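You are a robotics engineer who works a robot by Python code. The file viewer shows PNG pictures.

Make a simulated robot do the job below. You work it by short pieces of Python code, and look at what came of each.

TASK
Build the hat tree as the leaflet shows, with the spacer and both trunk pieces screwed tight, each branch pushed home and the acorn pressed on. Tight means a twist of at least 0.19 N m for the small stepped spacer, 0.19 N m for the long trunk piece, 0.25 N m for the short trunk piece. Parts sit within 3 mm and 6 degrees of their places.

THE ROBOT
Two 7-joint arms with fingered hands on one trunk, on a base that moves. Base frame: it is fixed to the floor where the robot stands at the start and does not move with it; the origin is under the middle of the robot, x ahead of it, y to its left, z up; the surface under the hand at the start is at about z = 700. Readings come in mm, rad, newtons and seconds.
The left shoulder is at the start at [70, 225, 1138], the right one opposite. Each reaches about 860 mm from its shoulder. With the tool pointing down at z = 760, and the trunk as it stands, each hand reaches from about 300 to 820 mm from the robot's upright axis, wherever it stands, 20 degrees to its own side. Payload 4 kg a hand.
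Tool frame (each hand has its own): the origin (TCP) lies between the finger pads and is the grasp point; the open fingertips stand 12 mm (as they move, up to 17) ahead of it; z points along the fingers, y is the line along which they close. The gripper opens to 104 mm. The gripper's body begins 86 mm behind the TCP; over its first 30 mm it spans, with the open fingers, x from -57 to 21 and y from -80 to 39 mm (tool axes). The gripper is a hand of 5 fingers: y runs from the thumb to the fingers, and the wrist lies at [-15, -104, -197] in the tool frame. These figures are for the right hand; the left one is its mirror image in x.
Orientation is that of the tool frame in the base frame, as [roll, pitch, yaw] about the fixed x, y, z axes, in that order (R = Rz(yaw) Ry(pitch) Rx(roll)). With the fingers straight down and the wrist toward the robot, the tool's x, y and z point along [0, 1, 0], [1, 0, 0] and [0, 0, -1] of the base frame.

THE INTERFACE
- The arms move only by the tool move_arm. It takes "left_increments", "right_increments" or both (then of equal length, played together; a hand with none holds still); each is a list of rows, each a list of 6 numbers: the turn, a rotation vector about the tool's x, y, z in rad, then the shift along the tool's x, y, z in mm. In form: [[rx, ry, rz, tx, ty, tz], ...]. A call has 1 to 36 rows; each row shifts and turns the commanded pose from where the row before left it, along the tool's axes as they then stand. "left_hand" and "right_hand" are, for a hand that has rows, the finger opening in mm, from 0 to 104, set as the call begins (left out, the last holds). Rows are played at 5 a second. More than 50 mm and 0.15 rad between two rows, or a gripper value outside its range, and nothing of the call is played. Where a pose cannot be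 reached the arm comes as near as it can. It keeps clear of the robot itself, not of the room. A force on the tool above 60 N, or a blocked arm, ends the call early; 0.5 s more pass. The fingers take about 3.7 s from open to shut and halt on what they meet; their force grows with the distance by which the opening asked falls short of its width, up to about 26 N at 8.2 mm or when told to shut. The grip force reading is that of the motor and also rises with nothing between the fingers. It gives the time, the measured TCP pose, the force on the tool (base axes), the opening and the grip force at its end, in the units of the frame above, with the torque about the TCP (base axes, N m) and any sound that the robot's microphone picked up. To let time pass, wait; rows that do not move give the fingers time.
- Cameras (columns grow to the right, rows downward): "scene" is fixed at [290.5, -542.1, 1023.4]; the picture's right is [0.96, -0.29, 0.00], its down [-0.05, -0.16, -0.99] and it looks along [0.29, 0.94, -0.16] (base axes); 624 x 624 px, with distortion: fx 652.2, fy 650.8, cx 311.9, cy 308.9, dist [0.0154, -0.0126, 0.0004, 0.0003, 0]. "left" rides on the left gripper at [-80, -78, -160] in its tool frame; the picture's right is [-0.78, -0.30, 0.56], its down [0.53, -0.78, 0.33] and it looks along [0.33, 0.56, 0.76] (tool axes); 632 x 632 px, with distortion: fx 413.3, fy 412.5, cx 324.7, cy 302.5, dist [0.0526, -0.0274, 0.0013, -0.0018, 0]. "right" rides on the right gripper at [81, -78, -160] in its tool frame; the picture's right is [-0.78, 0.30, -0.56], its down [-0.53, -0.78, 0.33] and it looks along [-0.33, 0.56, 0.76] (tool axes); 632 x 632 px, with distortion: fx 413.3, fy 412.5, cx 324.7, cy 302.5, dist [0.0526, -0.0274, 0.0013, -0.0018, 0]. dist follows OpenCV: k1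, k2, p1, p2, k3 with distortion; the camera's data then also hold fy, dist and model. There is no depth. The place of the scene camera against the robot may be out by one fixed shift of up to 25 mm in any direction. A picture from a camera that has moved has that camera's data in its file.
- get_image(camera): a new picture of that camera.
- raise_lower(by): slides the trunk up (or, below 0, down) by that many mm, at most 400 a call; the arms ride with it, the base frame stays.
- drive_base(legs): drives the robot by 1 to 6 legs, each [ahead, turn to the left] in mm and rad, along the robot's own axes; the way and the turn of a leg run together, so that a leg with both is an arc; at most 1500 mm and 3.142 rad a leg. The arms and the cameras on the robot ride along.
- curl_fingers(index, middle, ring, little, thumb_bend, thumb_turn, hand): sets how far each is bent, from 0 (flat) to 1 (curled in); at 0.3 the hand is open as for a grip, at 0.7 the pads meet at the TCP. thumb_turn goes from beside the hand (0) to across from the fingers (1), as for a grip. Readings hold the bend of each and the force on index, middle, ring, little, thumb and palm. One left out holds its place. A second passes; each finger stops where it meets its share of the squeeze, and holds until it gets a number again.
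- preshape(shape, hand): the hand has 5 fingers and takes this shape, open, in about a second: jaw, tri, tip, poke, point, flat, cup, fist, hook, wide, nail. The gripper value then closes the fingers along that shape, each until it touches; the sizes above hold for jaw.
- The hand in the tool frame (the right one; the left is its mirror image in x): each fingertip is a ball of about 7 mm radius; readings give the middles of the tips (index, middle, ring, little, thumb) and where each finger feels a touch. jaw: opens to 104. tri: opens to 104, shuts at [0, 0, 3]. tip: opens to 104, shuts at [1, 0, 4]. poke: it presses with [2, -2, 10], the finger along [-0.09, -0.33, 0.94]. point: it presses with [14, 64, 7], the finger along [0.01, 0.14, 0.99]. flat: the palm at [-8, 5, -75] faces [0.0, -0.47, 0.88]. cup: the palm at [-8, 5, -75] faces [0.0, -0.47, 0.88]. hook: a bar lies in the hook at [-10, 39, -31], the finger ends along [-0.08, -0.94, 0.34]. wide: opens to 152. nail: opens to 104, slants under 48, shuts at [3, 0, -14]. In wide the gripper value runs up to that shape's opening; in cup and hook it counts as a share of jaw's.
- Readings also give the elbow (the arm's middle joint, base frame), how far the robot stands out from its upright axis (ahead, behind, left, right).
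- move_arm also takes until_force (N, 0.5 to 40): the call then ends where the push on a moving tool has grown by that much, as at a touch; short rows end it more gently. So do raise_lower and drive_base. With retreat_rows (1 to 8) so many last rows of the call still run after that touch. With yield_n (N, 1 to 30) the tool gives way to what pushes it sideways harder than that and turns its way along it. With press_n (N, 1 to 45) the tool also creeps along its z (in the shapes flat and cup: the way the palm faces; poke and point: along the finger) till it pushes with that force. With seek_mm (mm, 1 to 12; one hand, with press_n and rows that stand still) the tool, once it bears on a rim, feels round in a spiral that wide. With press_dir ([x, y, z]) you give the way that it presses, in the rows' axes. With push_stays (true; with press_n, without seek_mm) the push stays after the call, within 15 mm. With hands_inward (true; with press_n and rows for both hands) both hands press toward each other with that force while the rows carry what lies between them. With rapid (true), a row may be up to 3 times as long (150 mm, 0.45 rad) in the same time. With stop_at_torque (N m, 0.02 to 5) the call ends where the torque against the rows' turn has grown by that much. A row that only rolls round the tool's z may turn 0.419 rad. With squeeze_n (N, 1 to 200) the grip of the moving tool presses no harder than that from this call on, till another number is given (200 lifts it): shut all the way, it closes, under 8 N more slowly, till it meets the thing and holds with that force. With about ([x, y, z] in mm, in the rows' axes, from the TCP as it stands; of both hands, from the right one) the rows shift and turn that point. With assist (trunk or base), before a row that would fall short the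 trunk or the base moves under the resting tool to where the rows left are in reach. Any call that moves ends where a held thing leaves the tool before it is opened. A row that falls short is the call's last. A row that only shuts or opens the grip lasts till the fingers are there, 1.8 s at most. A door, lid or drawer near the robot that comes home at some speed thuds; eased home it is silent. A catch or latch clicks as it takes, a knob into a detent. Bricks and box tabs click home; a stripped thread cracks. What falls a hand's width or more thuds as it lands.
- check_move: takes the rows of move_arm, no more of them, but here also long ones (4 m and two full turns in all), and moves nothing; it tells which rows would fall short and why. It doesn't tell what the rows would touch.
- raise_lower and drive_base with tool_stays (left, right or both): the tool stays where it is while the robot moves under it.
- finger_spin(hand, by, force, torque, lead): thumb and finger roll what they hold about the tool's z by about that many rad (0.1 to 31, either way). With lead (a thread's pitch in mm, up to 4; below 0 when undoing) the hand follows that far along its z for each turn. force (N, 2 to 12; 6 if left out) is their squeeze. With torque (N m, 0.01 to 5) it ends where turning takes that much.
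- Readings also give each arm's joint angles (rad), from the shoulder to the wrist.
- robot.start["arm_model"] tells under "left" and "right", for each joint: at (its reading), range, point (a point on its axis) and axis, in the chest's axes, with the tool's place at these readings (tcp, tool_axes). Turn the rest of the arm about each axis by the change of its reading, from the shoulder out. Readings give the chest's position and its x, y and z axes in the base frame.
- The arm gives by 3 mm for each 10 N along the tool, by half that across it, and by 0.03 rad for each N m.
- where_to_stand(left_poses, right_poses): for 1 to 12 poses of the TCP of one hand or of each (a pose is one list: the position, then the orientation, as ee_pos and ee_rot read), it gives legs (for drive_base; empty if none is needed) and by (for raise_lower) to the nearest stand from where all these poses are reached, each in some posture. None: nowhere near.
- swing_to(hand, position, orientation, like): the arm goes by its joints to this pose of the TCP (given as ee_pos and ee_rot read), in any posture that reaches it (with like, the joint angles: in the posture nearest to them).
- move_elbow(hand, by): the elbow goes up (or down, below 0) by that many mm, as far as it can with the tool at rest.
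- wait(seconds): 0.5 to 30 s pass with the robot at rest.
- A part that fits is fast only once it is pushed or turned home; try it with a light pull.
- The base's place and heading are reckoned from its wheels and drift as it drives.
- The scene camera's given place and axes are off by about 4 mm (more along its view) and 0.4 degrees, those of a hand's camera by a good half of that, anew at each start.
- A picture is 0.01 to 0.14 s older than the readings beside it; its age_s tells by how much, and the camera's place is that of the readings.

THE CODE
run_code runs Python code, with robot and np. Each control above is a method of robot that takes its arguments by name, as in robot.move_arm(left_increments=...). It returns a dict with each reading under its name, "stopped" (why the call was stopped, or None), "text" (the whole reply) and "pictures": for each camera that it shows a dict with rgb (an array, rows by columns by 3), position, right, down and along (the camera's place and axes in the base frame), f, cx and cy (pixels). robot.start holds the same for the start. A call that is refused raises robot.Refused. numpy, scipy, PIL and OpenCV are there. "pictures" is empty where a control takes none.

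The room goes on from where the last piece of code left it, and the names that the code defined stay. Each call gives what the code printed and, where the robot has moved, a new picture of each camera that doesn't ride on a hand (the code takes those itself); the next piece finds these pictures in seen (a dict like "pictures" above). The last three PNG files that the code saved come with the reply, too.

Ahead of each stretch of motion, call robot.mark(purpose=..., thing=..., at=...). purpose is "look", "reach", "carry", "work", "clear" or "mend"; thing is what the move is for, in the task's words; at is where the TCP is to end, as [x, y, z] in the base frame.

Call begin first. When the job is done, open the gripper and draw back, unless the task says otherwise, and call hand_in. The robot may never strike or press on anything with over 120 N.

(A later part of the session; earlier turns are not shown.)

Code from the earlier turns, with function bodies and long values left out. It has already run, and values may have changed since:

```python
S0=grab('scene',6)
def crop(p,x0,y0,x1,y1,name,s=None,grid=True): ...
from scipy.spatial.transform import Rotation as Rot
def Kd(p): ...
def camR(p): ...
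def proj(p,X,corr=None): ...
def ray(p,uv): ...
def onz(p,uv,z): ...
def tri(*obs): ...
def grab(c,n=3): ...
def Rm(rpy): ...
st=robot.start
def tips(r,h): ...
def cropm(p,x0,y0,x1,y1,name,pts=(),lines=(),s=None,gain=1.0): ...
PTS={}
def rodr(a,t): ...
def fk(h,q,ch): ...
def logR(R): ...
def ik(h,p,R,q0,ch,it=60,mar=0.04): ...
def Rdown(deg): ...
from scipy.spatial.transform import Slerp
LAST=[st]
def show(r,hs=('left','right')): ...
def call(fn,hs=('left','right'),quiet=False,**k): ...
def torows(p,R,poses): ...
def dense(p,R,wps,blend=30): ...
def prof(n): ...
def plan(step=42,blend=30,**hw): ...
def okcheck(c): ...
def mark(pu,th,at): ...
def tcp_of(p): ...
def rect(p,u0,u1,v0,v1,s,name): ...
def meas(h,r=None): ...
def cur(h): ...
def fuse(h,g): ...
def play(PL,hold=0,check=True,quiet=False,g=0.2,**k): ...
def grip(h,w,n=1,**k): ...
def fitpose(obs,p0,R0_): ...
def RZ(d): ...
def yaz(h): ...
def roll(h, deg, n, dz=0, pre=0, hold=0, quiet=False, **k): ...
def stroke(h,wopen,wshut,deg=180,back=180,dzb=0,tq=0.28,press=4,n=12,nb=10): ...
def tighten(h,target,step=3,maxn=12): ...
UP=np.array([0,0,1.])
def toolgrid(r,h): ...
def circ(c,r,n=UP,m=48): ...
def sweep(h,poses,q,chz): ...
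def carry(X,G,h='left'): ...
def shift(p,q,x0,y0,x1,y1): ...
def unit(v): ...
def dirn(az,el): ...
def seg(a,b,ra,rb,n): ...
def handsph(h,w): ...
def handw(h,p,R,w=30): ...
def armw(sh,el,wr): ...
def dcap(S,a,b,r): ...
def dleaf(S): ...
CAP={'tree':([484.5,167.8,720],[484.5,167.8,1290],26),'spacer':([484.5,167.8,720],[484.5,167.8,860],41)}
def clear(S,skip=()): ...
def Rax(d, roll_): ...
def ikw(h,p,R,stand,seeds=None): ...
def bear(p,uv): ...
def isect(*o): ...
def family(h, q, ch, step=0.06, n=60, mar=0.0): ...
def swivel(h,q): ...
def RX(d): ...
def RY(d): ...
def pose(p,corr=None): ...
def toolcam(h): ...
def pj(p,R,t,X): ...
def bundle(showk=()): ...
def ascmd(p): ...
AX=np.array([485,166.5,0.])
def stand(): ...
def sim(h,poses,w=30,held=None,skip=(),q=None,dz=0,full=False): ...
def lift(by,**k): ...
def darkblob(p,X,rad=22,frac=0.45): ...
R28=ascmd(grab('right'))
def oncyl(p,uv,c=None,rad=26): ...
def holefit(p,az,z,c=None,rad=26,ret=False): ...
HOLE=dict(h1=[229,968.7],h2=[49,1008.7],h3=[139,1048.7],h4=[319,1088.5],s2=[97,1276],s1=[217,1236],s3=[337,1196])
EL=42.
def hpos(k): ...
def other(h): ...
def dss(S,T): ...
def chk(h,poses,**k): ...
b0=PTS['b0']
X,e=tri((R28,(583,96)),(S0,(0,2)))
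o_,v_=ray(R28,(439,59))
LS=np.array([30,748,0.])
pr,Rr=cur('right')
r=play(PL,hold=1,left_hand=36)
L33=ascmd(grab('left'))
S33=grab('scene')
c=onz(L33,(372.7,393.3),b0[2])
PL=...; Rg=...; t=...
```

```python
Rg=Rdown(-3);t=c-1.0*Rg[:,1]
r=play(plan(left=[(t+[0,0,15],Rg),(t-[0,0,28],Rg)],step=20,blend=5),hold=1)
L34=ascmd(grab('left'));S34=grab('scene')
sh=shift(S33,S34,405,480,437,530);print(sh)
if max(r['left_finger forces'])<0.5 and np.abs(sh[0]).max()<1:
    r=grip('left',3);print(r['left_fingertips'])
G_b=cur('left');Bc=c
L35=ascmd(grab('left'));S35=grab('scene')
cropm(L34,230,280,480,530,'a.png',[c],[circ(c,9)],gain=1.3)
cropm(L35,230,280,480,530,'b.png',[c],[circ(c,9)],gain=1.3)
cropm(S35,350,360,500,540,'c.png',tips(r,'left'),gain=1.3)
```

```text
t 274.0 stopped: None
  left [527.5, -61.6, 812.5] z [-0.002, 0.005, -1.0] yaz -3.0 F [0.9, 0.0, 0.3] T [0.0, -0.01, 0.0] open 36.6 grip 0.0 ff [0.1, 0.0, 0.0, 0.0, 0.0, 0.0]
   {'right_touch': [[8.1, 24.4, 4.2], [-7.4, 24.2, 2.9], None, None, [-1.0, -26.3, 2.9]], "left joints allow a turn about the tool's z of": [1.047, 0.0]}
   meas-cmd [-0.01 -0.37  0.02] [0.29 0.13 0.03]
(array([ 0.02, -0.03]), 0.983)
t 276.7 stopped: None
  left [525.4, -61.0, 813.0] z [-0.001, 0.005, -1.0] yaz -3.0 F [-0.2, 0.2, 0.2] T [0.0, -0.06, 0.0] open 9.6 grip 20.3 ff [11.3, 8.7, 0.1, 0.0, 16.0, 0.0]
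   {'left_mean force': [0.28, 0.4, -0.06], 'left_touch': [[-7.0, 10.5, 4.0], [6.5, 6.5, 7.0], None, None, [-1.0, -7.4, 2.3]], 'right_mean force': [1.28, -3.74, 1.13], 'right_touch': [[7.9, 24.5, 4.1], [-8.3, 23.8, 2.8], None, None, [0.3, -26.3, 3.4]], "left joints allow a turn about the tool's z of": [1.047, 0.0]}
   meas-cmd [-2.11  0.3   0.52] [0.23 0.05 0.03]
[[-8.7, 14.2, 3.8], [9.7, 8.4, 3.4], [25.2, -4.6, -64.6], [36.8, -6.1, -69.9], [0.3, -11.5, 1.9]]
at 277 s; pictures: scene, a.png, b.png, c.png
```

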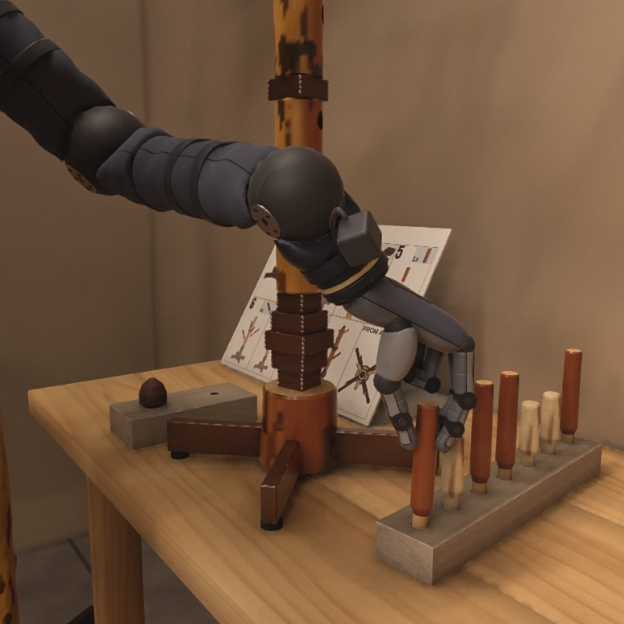

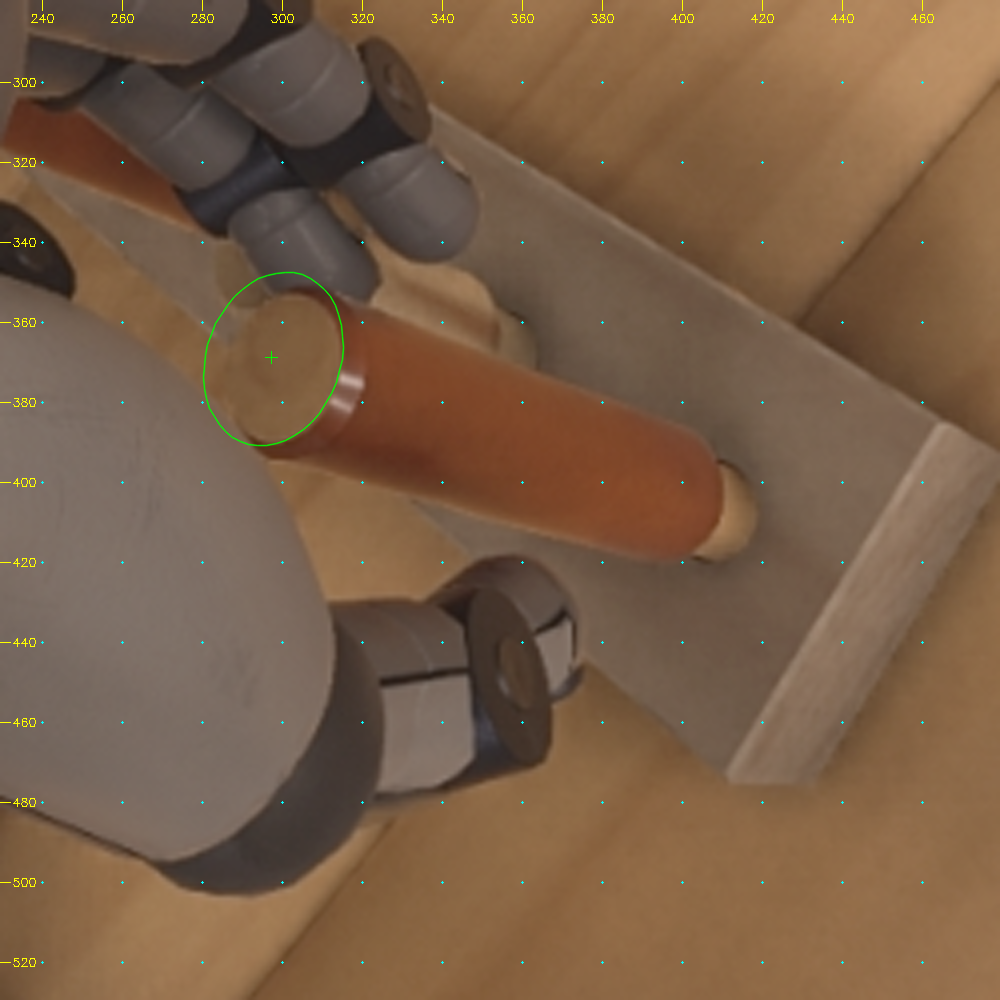

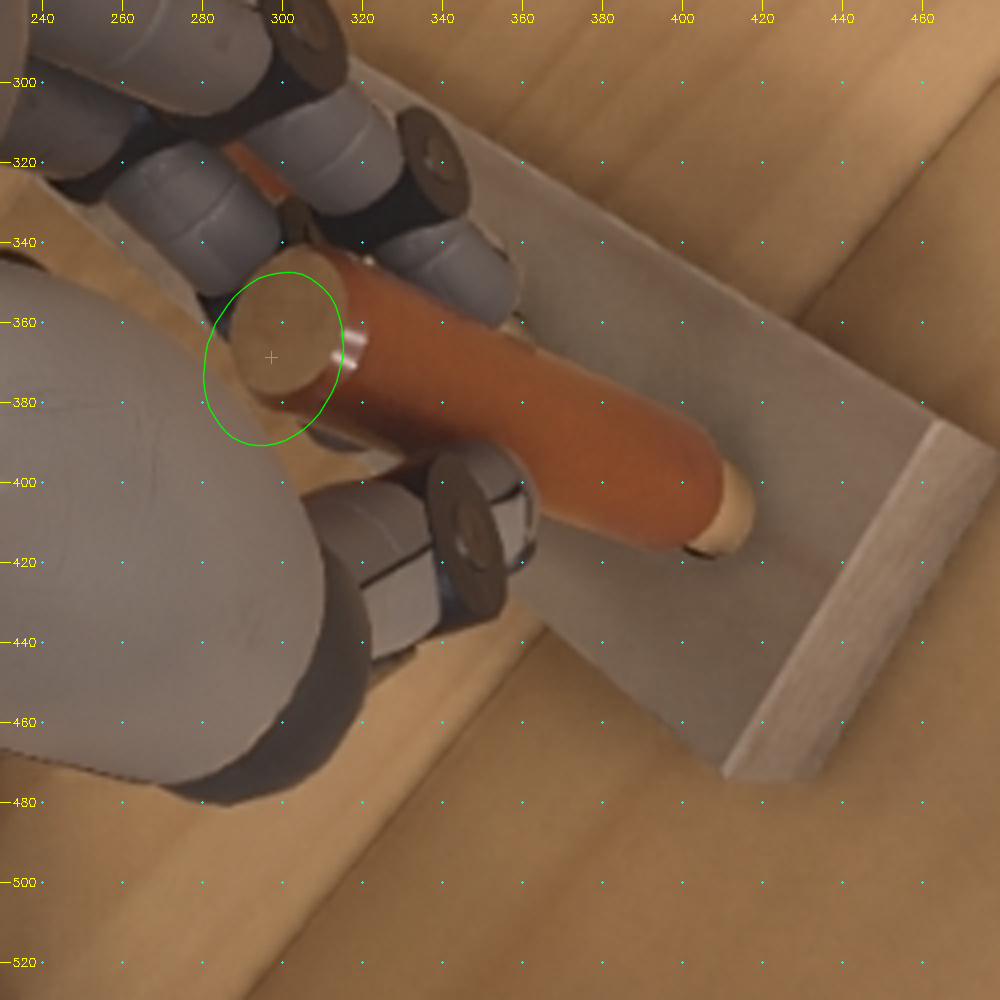

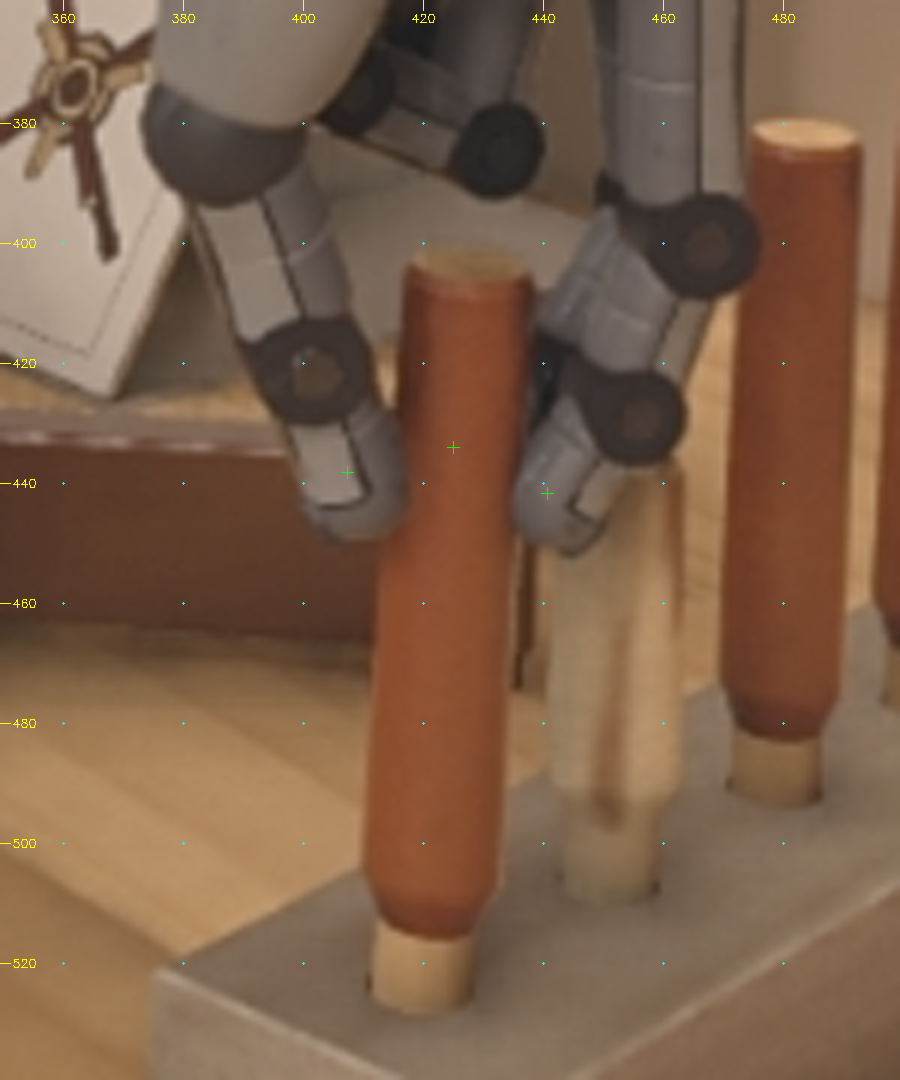

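```python
hp,hd=hpos('h2');mark('carry','dark branch',hp+80*hd)
p,R=cur('left')
r=play({'left':[(p+[0,0,d],R) for d in (4,12,24,40,58,70)]})
L36=ascmd(grab('left'));S36=grab('scene');print(r['left_fingertips'])
cropm(L36,230,280,480,530,'a.png',gain=1.3)
cropm(S36,350,280,500,540,'b.png',tips(r,'left'),gain=1.3)
```

```text
t 278.5 stopped: None
  left [527.9, -61.9, 883.8] z [-0.003, 0.005, -1.0] yaz -3.0 F [-1.0, 0.1, -0.6] T [-0.02, 0.0, 0.0] open 8.7 grip 18.9 ff [14.1, 11.7, 0.0, 0.0, 15.8, 0.0]
   {'left_touch': [[-8.0, 9.9, 3.9], [5.0, 5.7, 6.0], None, None, [-1.0, -5.6, 2.1]], 'right_touch': [[7.9, 24.2, 4.5], [-7.9, 23.5, 3.3], None, None, [-0.2, -26.9, 2.7]], "left joints allow a turn about the tool's z of": [1.92, -0.175]}
   meas-cmd [ 0.39 -0.6   1.32] [0.24 0.16 0.03]
[[-10.0, 13.3, 3.8], [8.2, 8.7, 3.2], [25.2, -3.3, -65.3], [37.1, -4.8, -71.4], [0.3, -11.5, 1.9]]
at 279 s; pictures: scene, a.png, b.png
```

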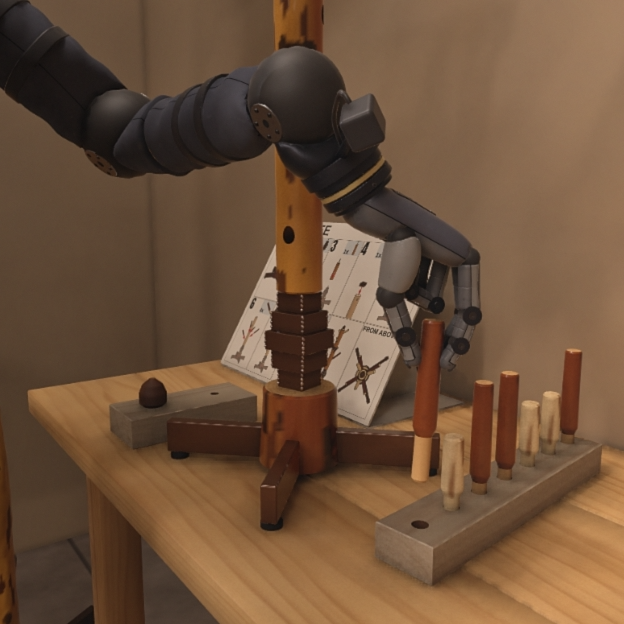

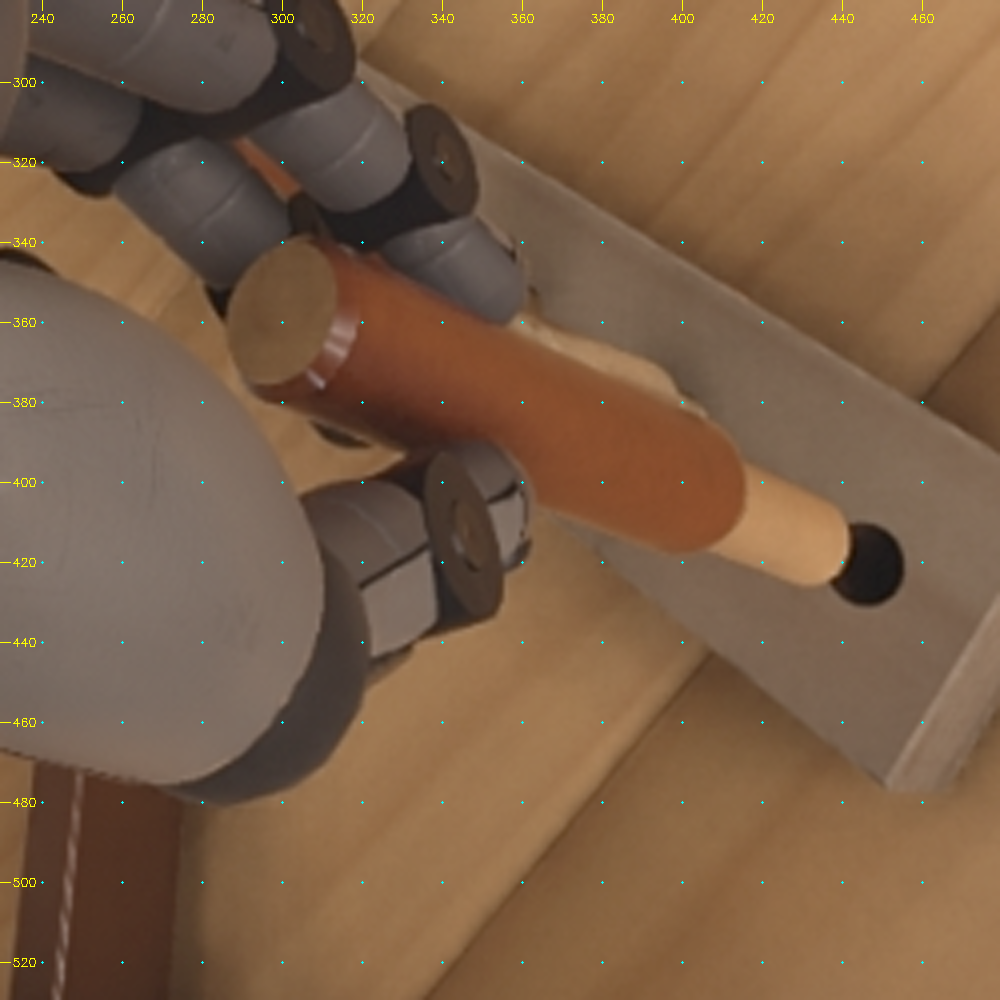

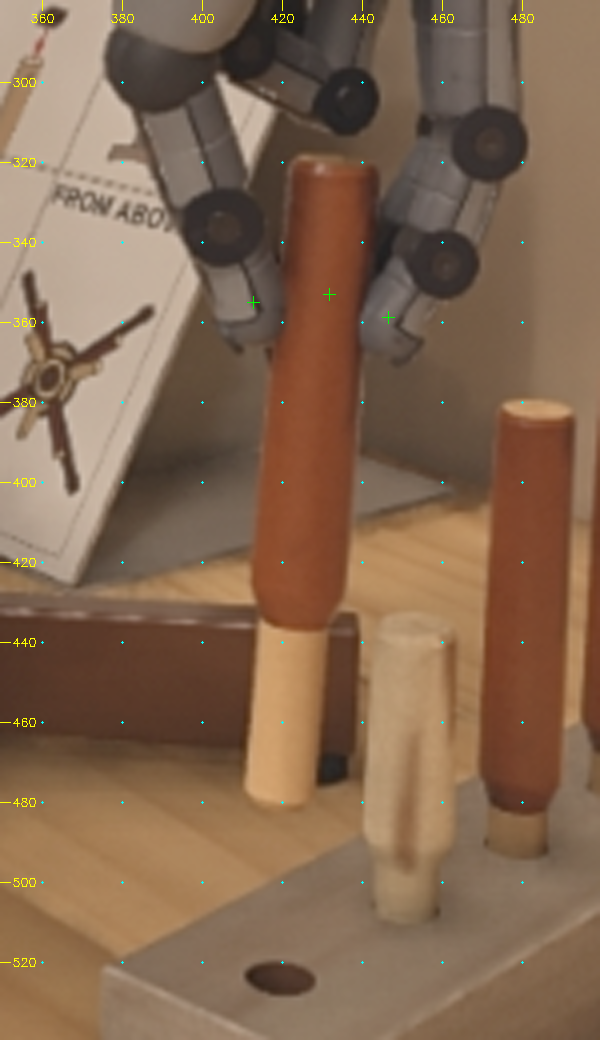

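```python
top_,e1=tri((S36,(433,320.2)),(L36,(300.3,357.3)));tip_,e2=tri((S36,(419,478)),(L36,(432.3,415.3)))
p,R=cur('left');BT=[R.T@(top_-p),R.T@(tip_-p)];print(BT,e1,e2,np.linalg.norm(top_-tip_))
def rot2(a,b):
    a,b=unit(a),unit(b);v=np.cross(a,b);n=np.linalg.norm(v)
    return np.eye(3) if n<1e-9 else rodr(v/n,np.arctan2(n,a@b))
def inspose(k,ro,s,BT_=None):
    BT_=BT_ or BT;hp,d=hpos(k);R=Rax(d,ro);R=rot2(R@(BT_[0]-BT_[1]),d)@R
    return hp+s*d-R@BT_[1],R
def heldS(): return np.array(seg(BT[0],BT[0]+0.7*(BT[1]-BT[0]),9,10,6)+seg(BT[0]+0.8*(BT[1]-BT[0]),BT[0]+0.96*(BT[1]-BT[0]),7,7,3))
for ro in (135,160,180):
    P1=inspose('h2',ro,45);P2=inspose('h2',ro,16)
    Rmid=Slerp([0,1],Rot.from_matrix([Rdown(-45),P1[1]]))(0.5).as_matrix()
    PL=plan(left=[((420,15,935),Rdown(-14)),((360,175,985),Rdown(-42)),((440,305,1060),Rmid),P1,P2],blend=45,step=38)
    print(ro);o=chk('left',PL['left']+[inspose('h2',ro,s) for s in (0,-15,-32)],w=10,skip=('b0',))
    o=sim('left',PL['left'],w=10,held=heldS(),skip=('b0',))
```

```text
[array([ -2.72,   4.77, -27.79]), array([ -6.01,  -4.68, 104.58])] [[0.6, -0.2], [0.1, 0.3]] [[0.4, -0.1], [0.0, 0.3]] 132.7488340281153
135
left 24 rows: err 0.0 margin 0.12 hand (26, 'tree') arm (67, 'collar') held (999, '') elbow [ 250.  503. 1233.] sw 81 [ 1.35  0.63 -1.4   1.54  1.74 -1.19  0.75]
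  other arm 58
   every row is in reach
left 21 rows: err 0.0 margin 0.12 hand (26, 'tree') arm (67, 'collar') held (9, 'tree') elbow [ 260.  498. 1248.] sw 80 [ 1.41  0.6  -1.36  1.4   1.8  -1.28  0.66]
160
left 23 rows: err 0.0 margin 0.12 hand (27, 'tree') arm (67, 'collar') held (999, '') elbow [ 238.  507. 1214.] sw 81 [ 1.28  0.66 -1.37  1.44  2.03 -1.07  0.15]
  other arm 96
   every row is in reach
left 20 rows: err 0.0 margin 0.12 hand (27, 'tree') arm (67, 'collar') held (9, 'tree') elbow [ 251.  501. 1229.] sw 79 [ 1.34  0.62 -1.34  1.3   2.08 -1.18  0.1 ]
180
left 23 rows: err 0.0 margin 0.12 hand (27, 'tree') arm (67, 'collar') held (999, '') elbow [ 244.  496. 1196.] sw 79 [ 1.21  0.62 -1.33  1.29  2.28 -1.14 -0.34]
  other arm 140
   every row is in reach
left 20 rows: err 0.0 margin 0.12 hand (27, 'tree') arm (67, 'collar') held (9, 'tree') elbow [ 260.  489. 1213.] sw 78 [ 1.29  0.57 -1.31  1.14  2.31 -1.26 -0.37]
at 279 s; pictures: scene
```

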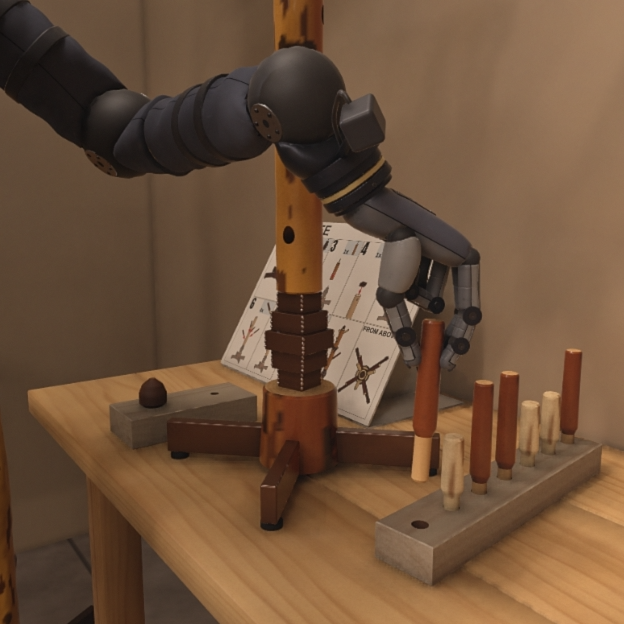

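```python
ro=160;P1=inspose('h2',ro,48);P2=inspose('h2',ro,18)
Rmid=Slerp([0,1],Rot.from_matrix([Rdown(-45),P1[1]]))(0.5).as_matrix()
PL=plan(left=[((415,10,935),Rdown(-14)),((355,175,985),Rdown(-42)),((440,308,1060),Rmid),P1,P2],blend=45,step=36)
r=play(PL,hold=2);print(r['left_fingertips'],r['left_elbow'])
def holeline(k):
    hp,d=hpos(k);u=dirn(HOLE[k][0],0);w=np.cross(UP,u);t=np.linspace(0,2*np.pi,41);y=6.9*np.cos(t)
    return AX+np.sqrt(26**2-y**2)[:,None]*u+y[:,None]*w+(HOLE[k][1]+9.3*np.sin(t))[:,None]*UP
def branchlines(h):
    p,R=cur(h);a=p+R@BT[0];b=p+R@BT[1];d=unit(a-b)
    return [circ(a,7.8,d),circ(b,6.5,d),circ(b+37*d,6.8,d)]
def look(h,k,half=70):
    g='left' if h=='right' else 'right';Ph=ascmd(grab(h));Pg=grab(g);Ps=grab('scene');hp,d=hpos(k);ln=branchlines(h)+[holeline(k)]
    cropm(Ph,*((270,320,480,470) if h=='left' else (170,320,380,470)),'a.png',[],ln,gain=1.4)
    for P_,nm in ((Pg,'b.png'),(Ps,'c.png')):
        u=np.clip(proj(P_,hp+35*d),half,624-half);cropm(P_,u[0]-half,u[1]-half,u[0]+half,u[1]+half,nm,[],ln,gain=1.4,s=7)
    return Ph,Pg,Ps
V=look('left','h2')
```

```text
t 283.9 stopped: None
  left [558.9, 257.2, 1088.4] z [-0.422, -0.572, -0.703] yaz -24.3 F [-0.4, -0.9, -0.7] T [0.01, 0.02, -0.02] open 8.8 grip 18.9 ff [18.3, 14.1, 0.1, 0.0, 17.8, 0.0]
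   {'left_mean force': [0.14, 0.21, -0.19], 'left_touch': [[-6.7, 10.9, 3.7], [5.2, 4.8, 6.4], None, None, [-2.0, -7.1, 2.3]], 'right_mean force': [1.33, -3.72, 1.0], 'right_touch': [[7.7, 24.1, 5.0], [-8.6, 23.5, 4.6], None, None, [0.3, -26.1, 3.2]], "left joints allow a turn about the tool's z of": [1.222, -2.094]}
   meas-cmd [-1.15 -1.4  -0.77] [ 0.1   0.04 -0.03]
[[-8.9, 13.2, 4.2], [9.2, 6.0, 3.2], [25.2, -3.3, -65.3], [37.1, -4.8, -71.4], [-0.4, -11.9, 1.5]] [251.3, 500.6, 1222.4]
at 284 s; pictures: scene, a.png, b.png, c.png
```

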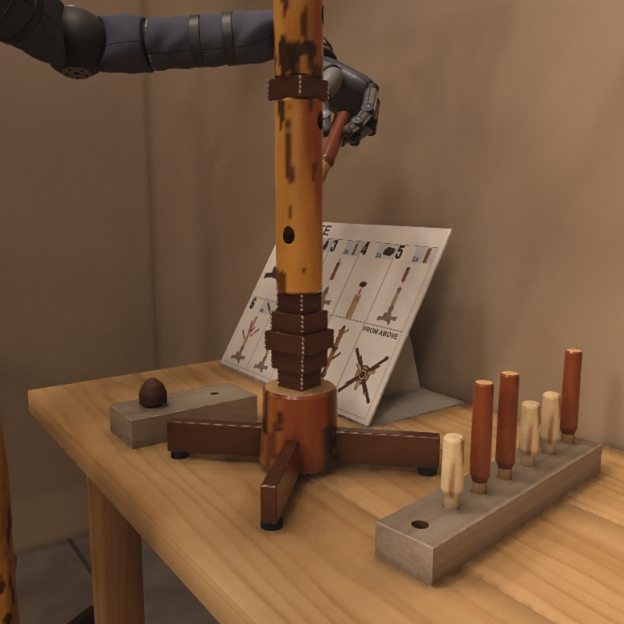

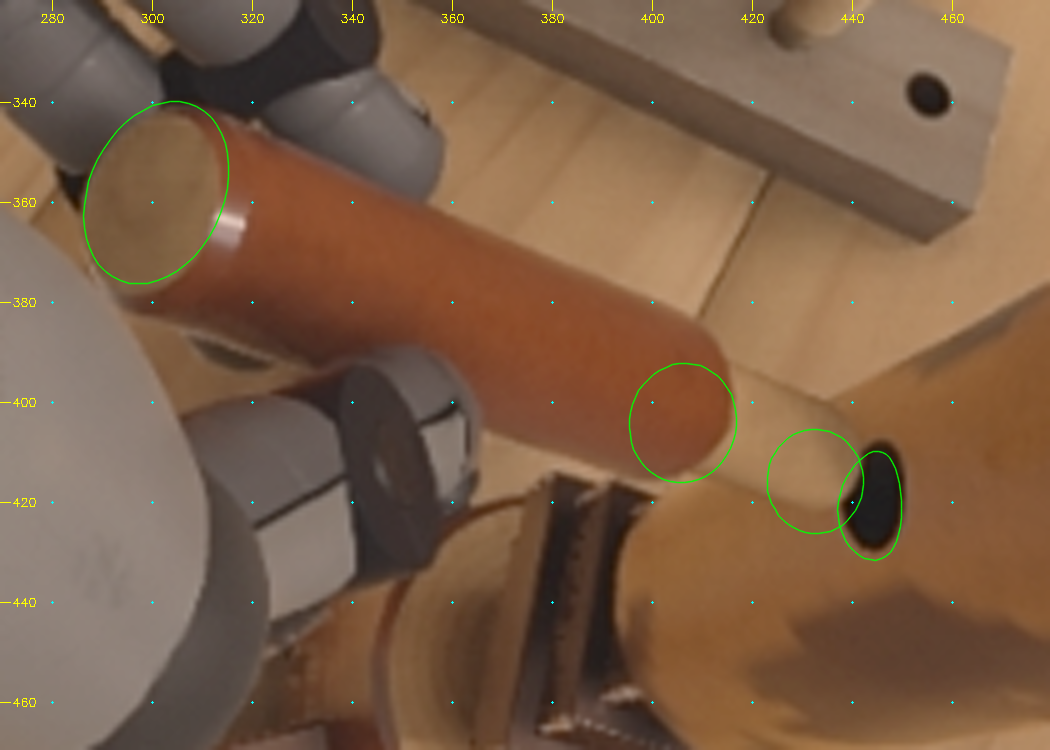

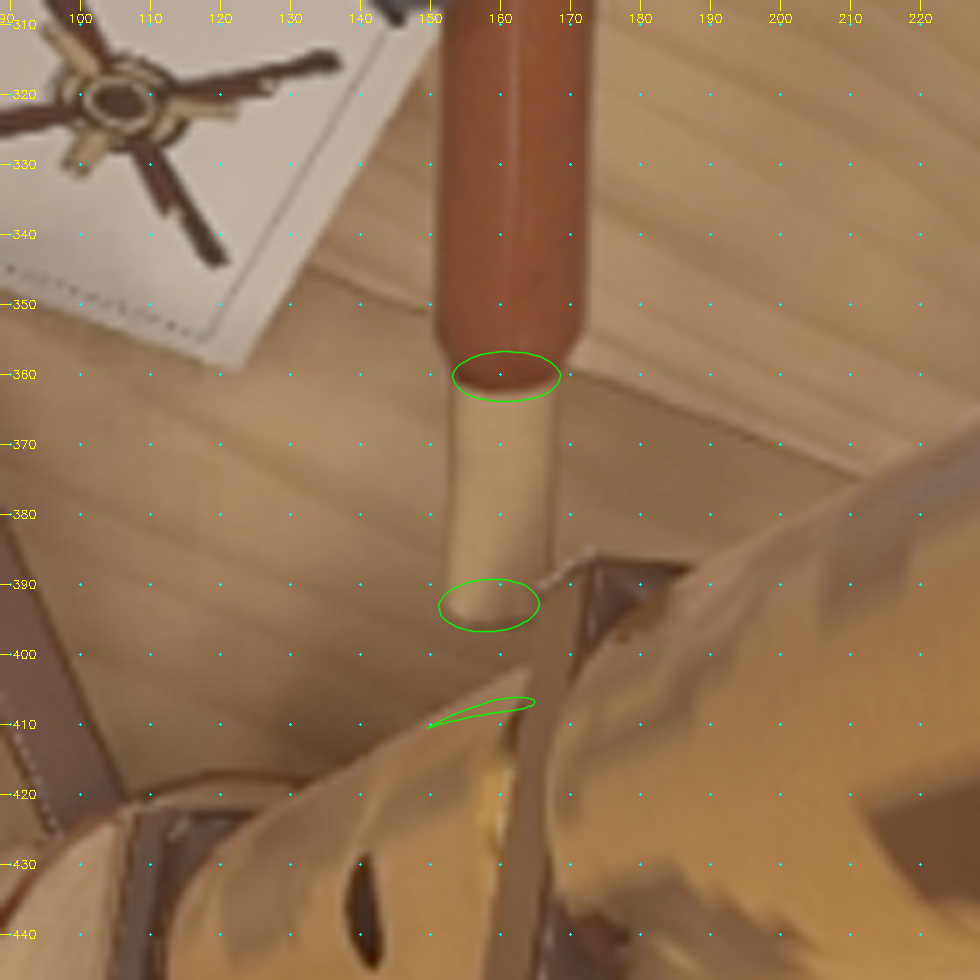

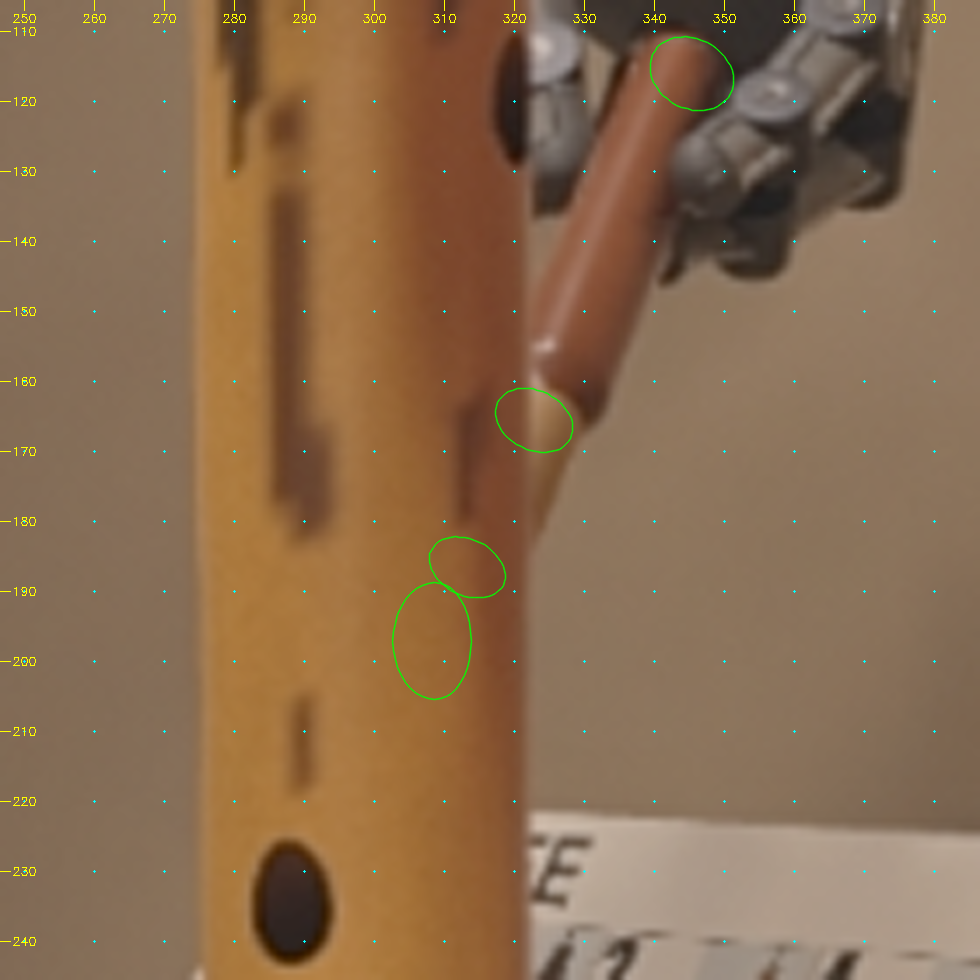

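```python
HOFF={k:np.zeros(3) for k in HOLE}
def hpos(k): az,z=HOLE[k]; return AX+26*dirn(az,0)+[0,0,z]+HOFF[k],dirn(az,EL)
def onray(p,uv,X): o,v=ray(p,uv); return o+v*((X-o)@v)
Ph,Pg,Ps=V
tp,e=tri((Ph,(431.7,410.3)),(Pg,(159.7,392.5)));to,e2=tri((Ph,(299.5,359.7)),(Ps,(343.3,116)));print(e,e2)
tp=onray(Ph,(431.7,410.3),tp);to=onray(Ph,(299.5,359.7),to);p,R=cur('left');print(R.T@(to-p),R.T@(tp-p),np.linalg.norm(to-tp))
to=onray(Ph,(299.5,359.7),p+R@BT[0]);BT=[R.T@(to-p),R.T@(tp-p)];print(BT)
hp,d=hpos('h2');HOFF['h2']=onray(Ph,(444.3,418.7),hp-0.45*dirn(49,0))-(hp-0.45*dirn(49,0));print(HOFF['h2'])
mark('work','dark branch',inspose('h2',ro,-30)[0])
PL={'left':[inspose('h2',ro,s) for s in (15,12,9,6,3,0,-3,-6,-9,-12,-15,-18,-21,-24,-27,-30,-33,-36)]}
r=play(PL,until_force=7)
def depth(h,k):
    p,R=meas(h);hp,d=hpos(k);v=p+R@BT[1]-hp;F=np.array(LAST[0].get(h+'_mean force',LAST[0][h+'_wrist_force']));print('  tip s %.1f'%(v@d),'lat',v-(v@d)*d,'F along %.1f'%(F@d),'F lat',F-(F@d)*d,[l for l in LAST[0]['text'].split('\n') if any(w in l for w in ('sound','click','heard','seek','sank','sink'))]);return v@d
depth('left','h2');show(r,('right',))
V=look('left','h2')
```

```text
[[-0.1, 1.0], [1.5, -0.1]] [[0.1, 0.4], [1.1, -0.3]]
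[ -2.44   3.75 -28.48] [ -7.05  -1.48 104.96] 133.6168804333385
[array([ -2.05,   4.16, -27.81]), array([ -7.05,  -1.48, 104.96])]
[ 0.58 -0.98  0.42]
t 288.1 stopped: stopped in row 18 (left hand): the force on the tool changed by as much as was asked; the commanded pose now lies on the row's line, as far along as the tool got
  left [539.1, 232.8, 1057.9] z [-0.442, -0.553, -0.707] yaz -25.5 F [0.6, 0.2, -0.2] T [-0.02, 0.0, -0.03] open 9.5 grip 20.9 ff [13.3, 8.3, 0.0, 0.0, 16.9, 0.0]
   {'left_touch': [[-5.6, 10.5, 4.6], [5.3, 4.2, 3.8], None, None, [-0.1, -6.4, 1.8]], 'right_touch': [[8.3, 24.2, 3.9], [-7.1, 23.7, 4.0], None, None, [-0.2, -27.1, 3.1]], "left joints allow a turn about the tool's z of": [1.396, -2.269], 'stopped in row 18 (left hand)': "the force on the tool changed by as much as was asked; the commanded pose now lies on the row's line, as far along as the tool got"}
   meas-cmd [4.84 5.41 3.94] [-0.02 -0.23  0.01]
  tip s -28.0 lat [ 1.21  0.86 -1.6 ] F along 0.3 F lat [ 0.47  0.05 -0.38] []
t 288.1 stopped: stopped in row 18 (left hand): the force on the tool changed by as much as was asked; the commanded pose now lies on the row's line, as far along as the tool got
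  right [485.3, 166.3, 1296.0] z [-0.001, 0.001, -1.0] yaz 11.0 F [1.1, -3.1, 0.2] T [0.0, -0.02, 0.15] open 38.8 grip 24.5 ff [13.1, 11.7, 0.1, 0.0, 24.1, 0.0]
   {'left_touch': [[-5.6, 10.5, 4.6], [5.3, 4.2, 3.8], None, None, [-0.1, -6.4, 1.8]], 'right_touch': [[8.3, 24.2, 3.9], [-7.1, 23.7, 4.0], None, None, [-0.2, -27.1, 3.1]], "left joints allow a turn about the tool's z of": [1.396, -2.269], 'stopped in row 18 (left hand)': "the force on the tool changed by as much as was asked; the commanded pose now lies on the row's line, as far along as the tool got"}
at 288 s; pictures: scene, a.png, b.png, c.png
```

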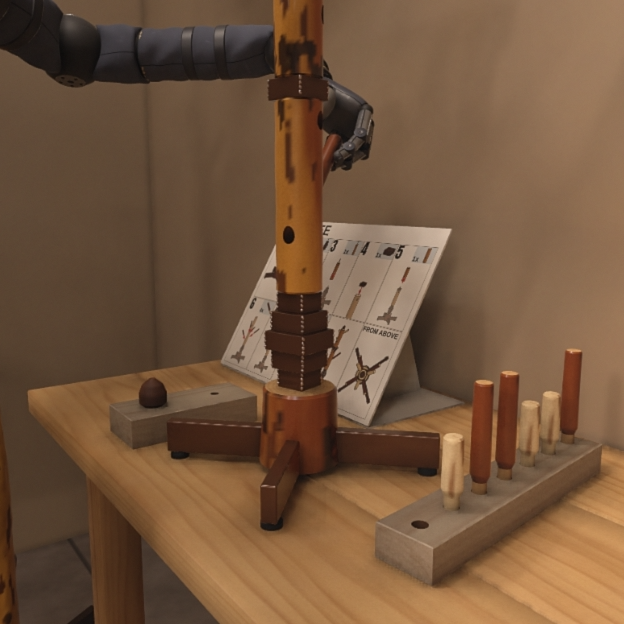

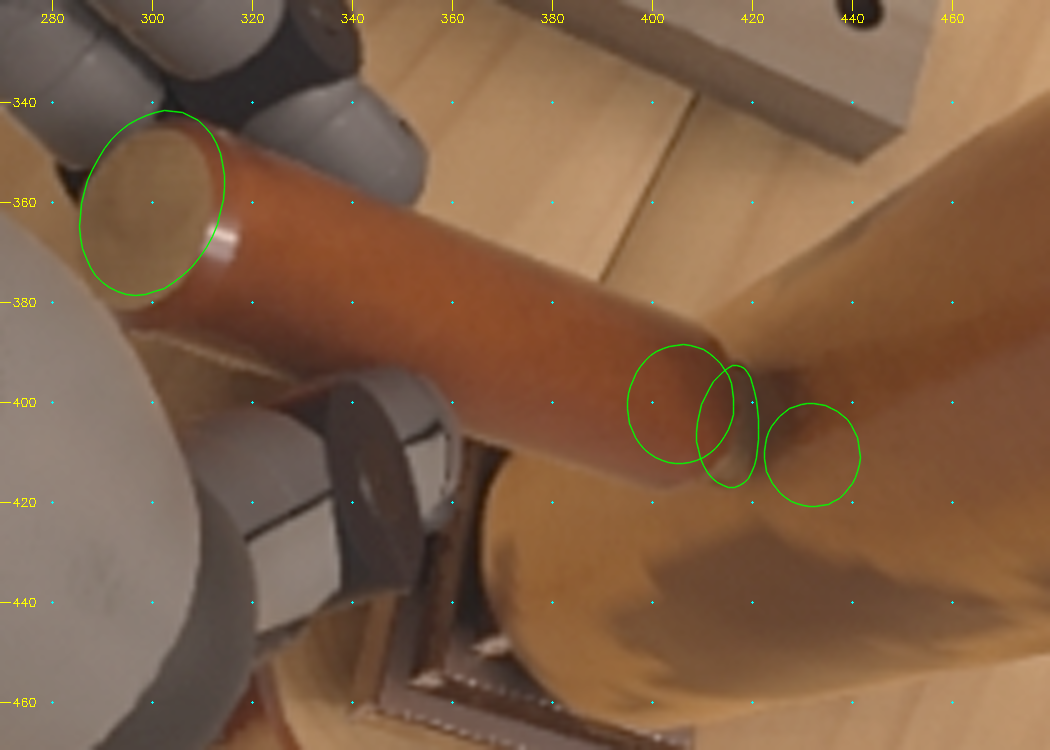

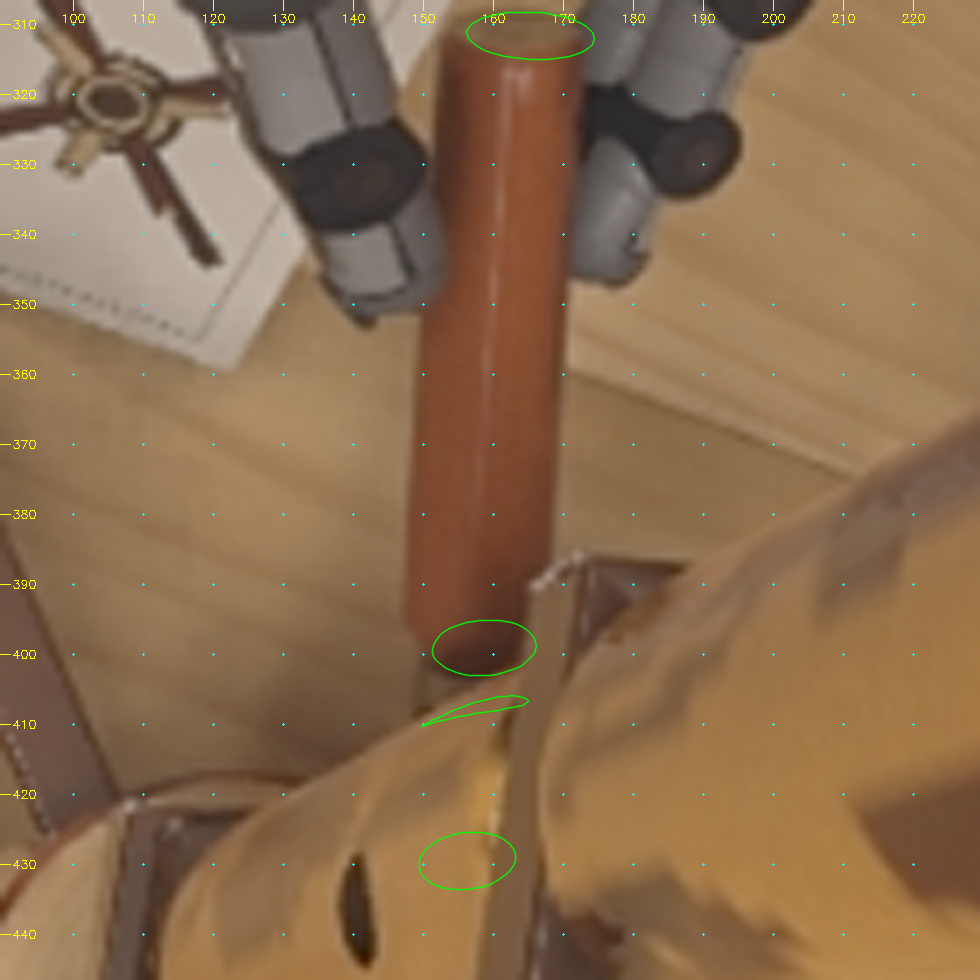

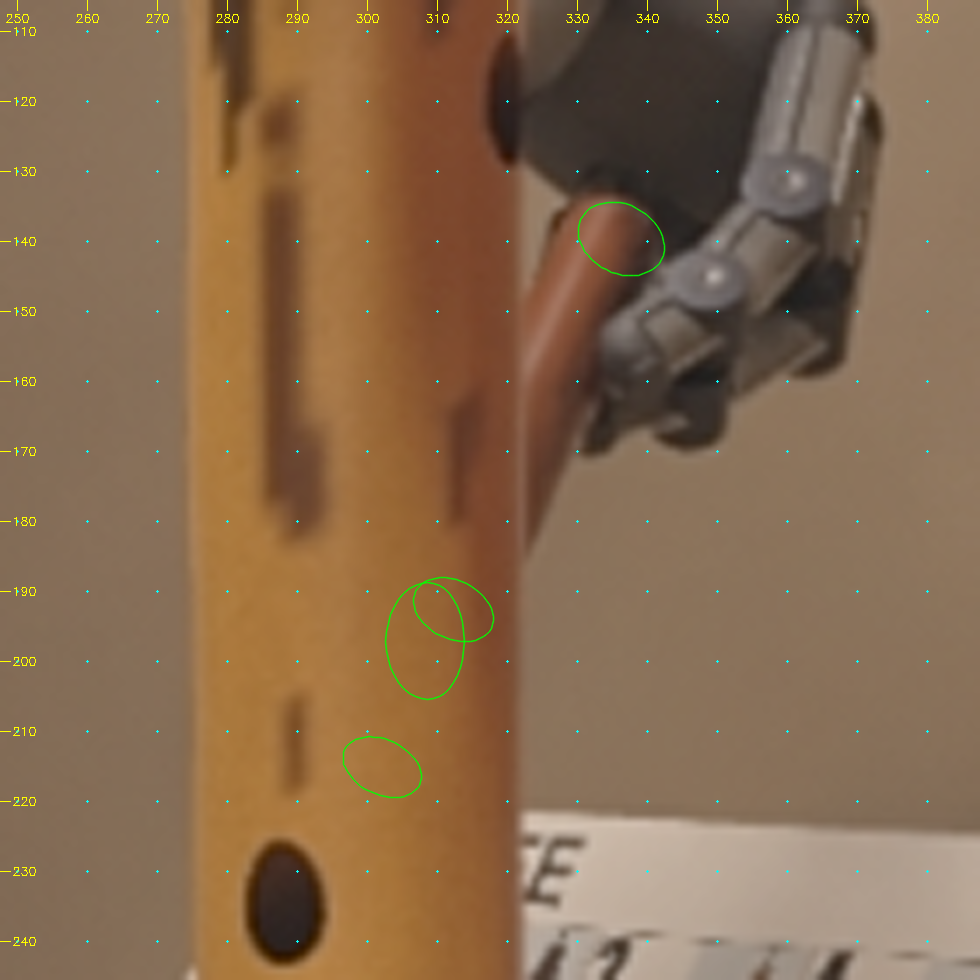

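```python
hp,d=hpos('h2');Pg0=V[1]
for i,stp in enumerate((3,2.5,2.5,2.5,2.5,2)):
    p,R=cur('left');r=play({'left':[(p-stp*d,R)]},hold=1,quiet=True,g=0,check=False)
    depth('left','h2');Pg=grab('right')
    print('   branch px',shift(Pg0,Pg,142,388,166,404),'top',shift(Pg0,Pg,150,304,174,320),r['left_finger forces'],r['left_opening'],'right F',r['right_wrist_force'],r['right_wrist_torque'][2],[k for k in r if k not in st and 'touch' not in k and 'joints' not in k])
    if np.array(r['left_wrist_force'])@d>19: break
V=look('left','h2')
```

```text
tip s -27.8 lat [ 1.47 -0.33 -0.79] F along 4.5 F lat [ 0.22 -0.21  0.01] []
   branch px (array([-0.02, -0.02]), 0.997) top (array([0.18, 0.21]), 0.979) [14.0, 8.6, 0.0, 0.0, 16.8, 0.1] 9.4 right F [1.4, -3.0, 1.7] 0.16 []
  tip s -28.1 lat [ 2.18 -0.83 -0.89] F along 7.4 F lat [ 0.37 -0.47  0.12] []
   branch px (array([ 0.06, -0.14]), 0.997) top (array([0.57, 0.14]), 0.97) [14.8, 7.4, 0.1, 0.0, 18.2, 0.0] 9.5 right F [0.4, -4.0, 1.3] 0.13 []
  tip s -28.4 lat [ 2.14 -0.98 -0.74] F along 10.7 F lat [-0.11 -0.8   0.75] []
   branch px (array([-0.02, -0.13]), 0.997) top (array([0.46, 0.11]), 0.964) [15.3, 7.2, 0.0, 0.0, 18.9, 0.0] 9.5 right F [1.1, -4.5, 1.6] 0.12 []
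  tip s -30.1 lat [ 2.72 -0.16 -1.85] F along 13.7 F lat [ 0.11  0.   -0.08] []
   branch px (array([-0.07, -0.25]), 0.996) top (array([0.15, 0.06]), 0.973) [16.8, 6.4, 0.1, 0.0, 19.7, 0.0] 9.7 right F [0.4, -3.7, 1.9] 0.13 []
  tip s -36.7 lat [ 0.87  1.11 -1.56] F along 8.1 F lat [ 0.47  2.68 -2.59] []
   branch px (array([ 0.39, -0.5 ]), 0.965) top (array([-0.95,  1.05]), 0.594) [16.5, 0.0, 0.0, 0.0, 22.6, 0.0] 6.6 right F [-0.1, -4.2, 2.1] 0.12 []
  tip s -37.3 lat [ 1.07 -0.2  -0.61] F along 9.2 F lat [-0.37  0.36 -0.03] []
   branch px (array([ 0.24, -0.47]), 0.969) top (array([-1.61,  1.76]), 0.577) [20.4, 7.1, 0.1, 0.0, 19.0, 0.1] 10.4 right F [1.3, -4.7, 1.7] 0.12 []
at 292 s; pictures: scene, a.png, b.png, c.png
```

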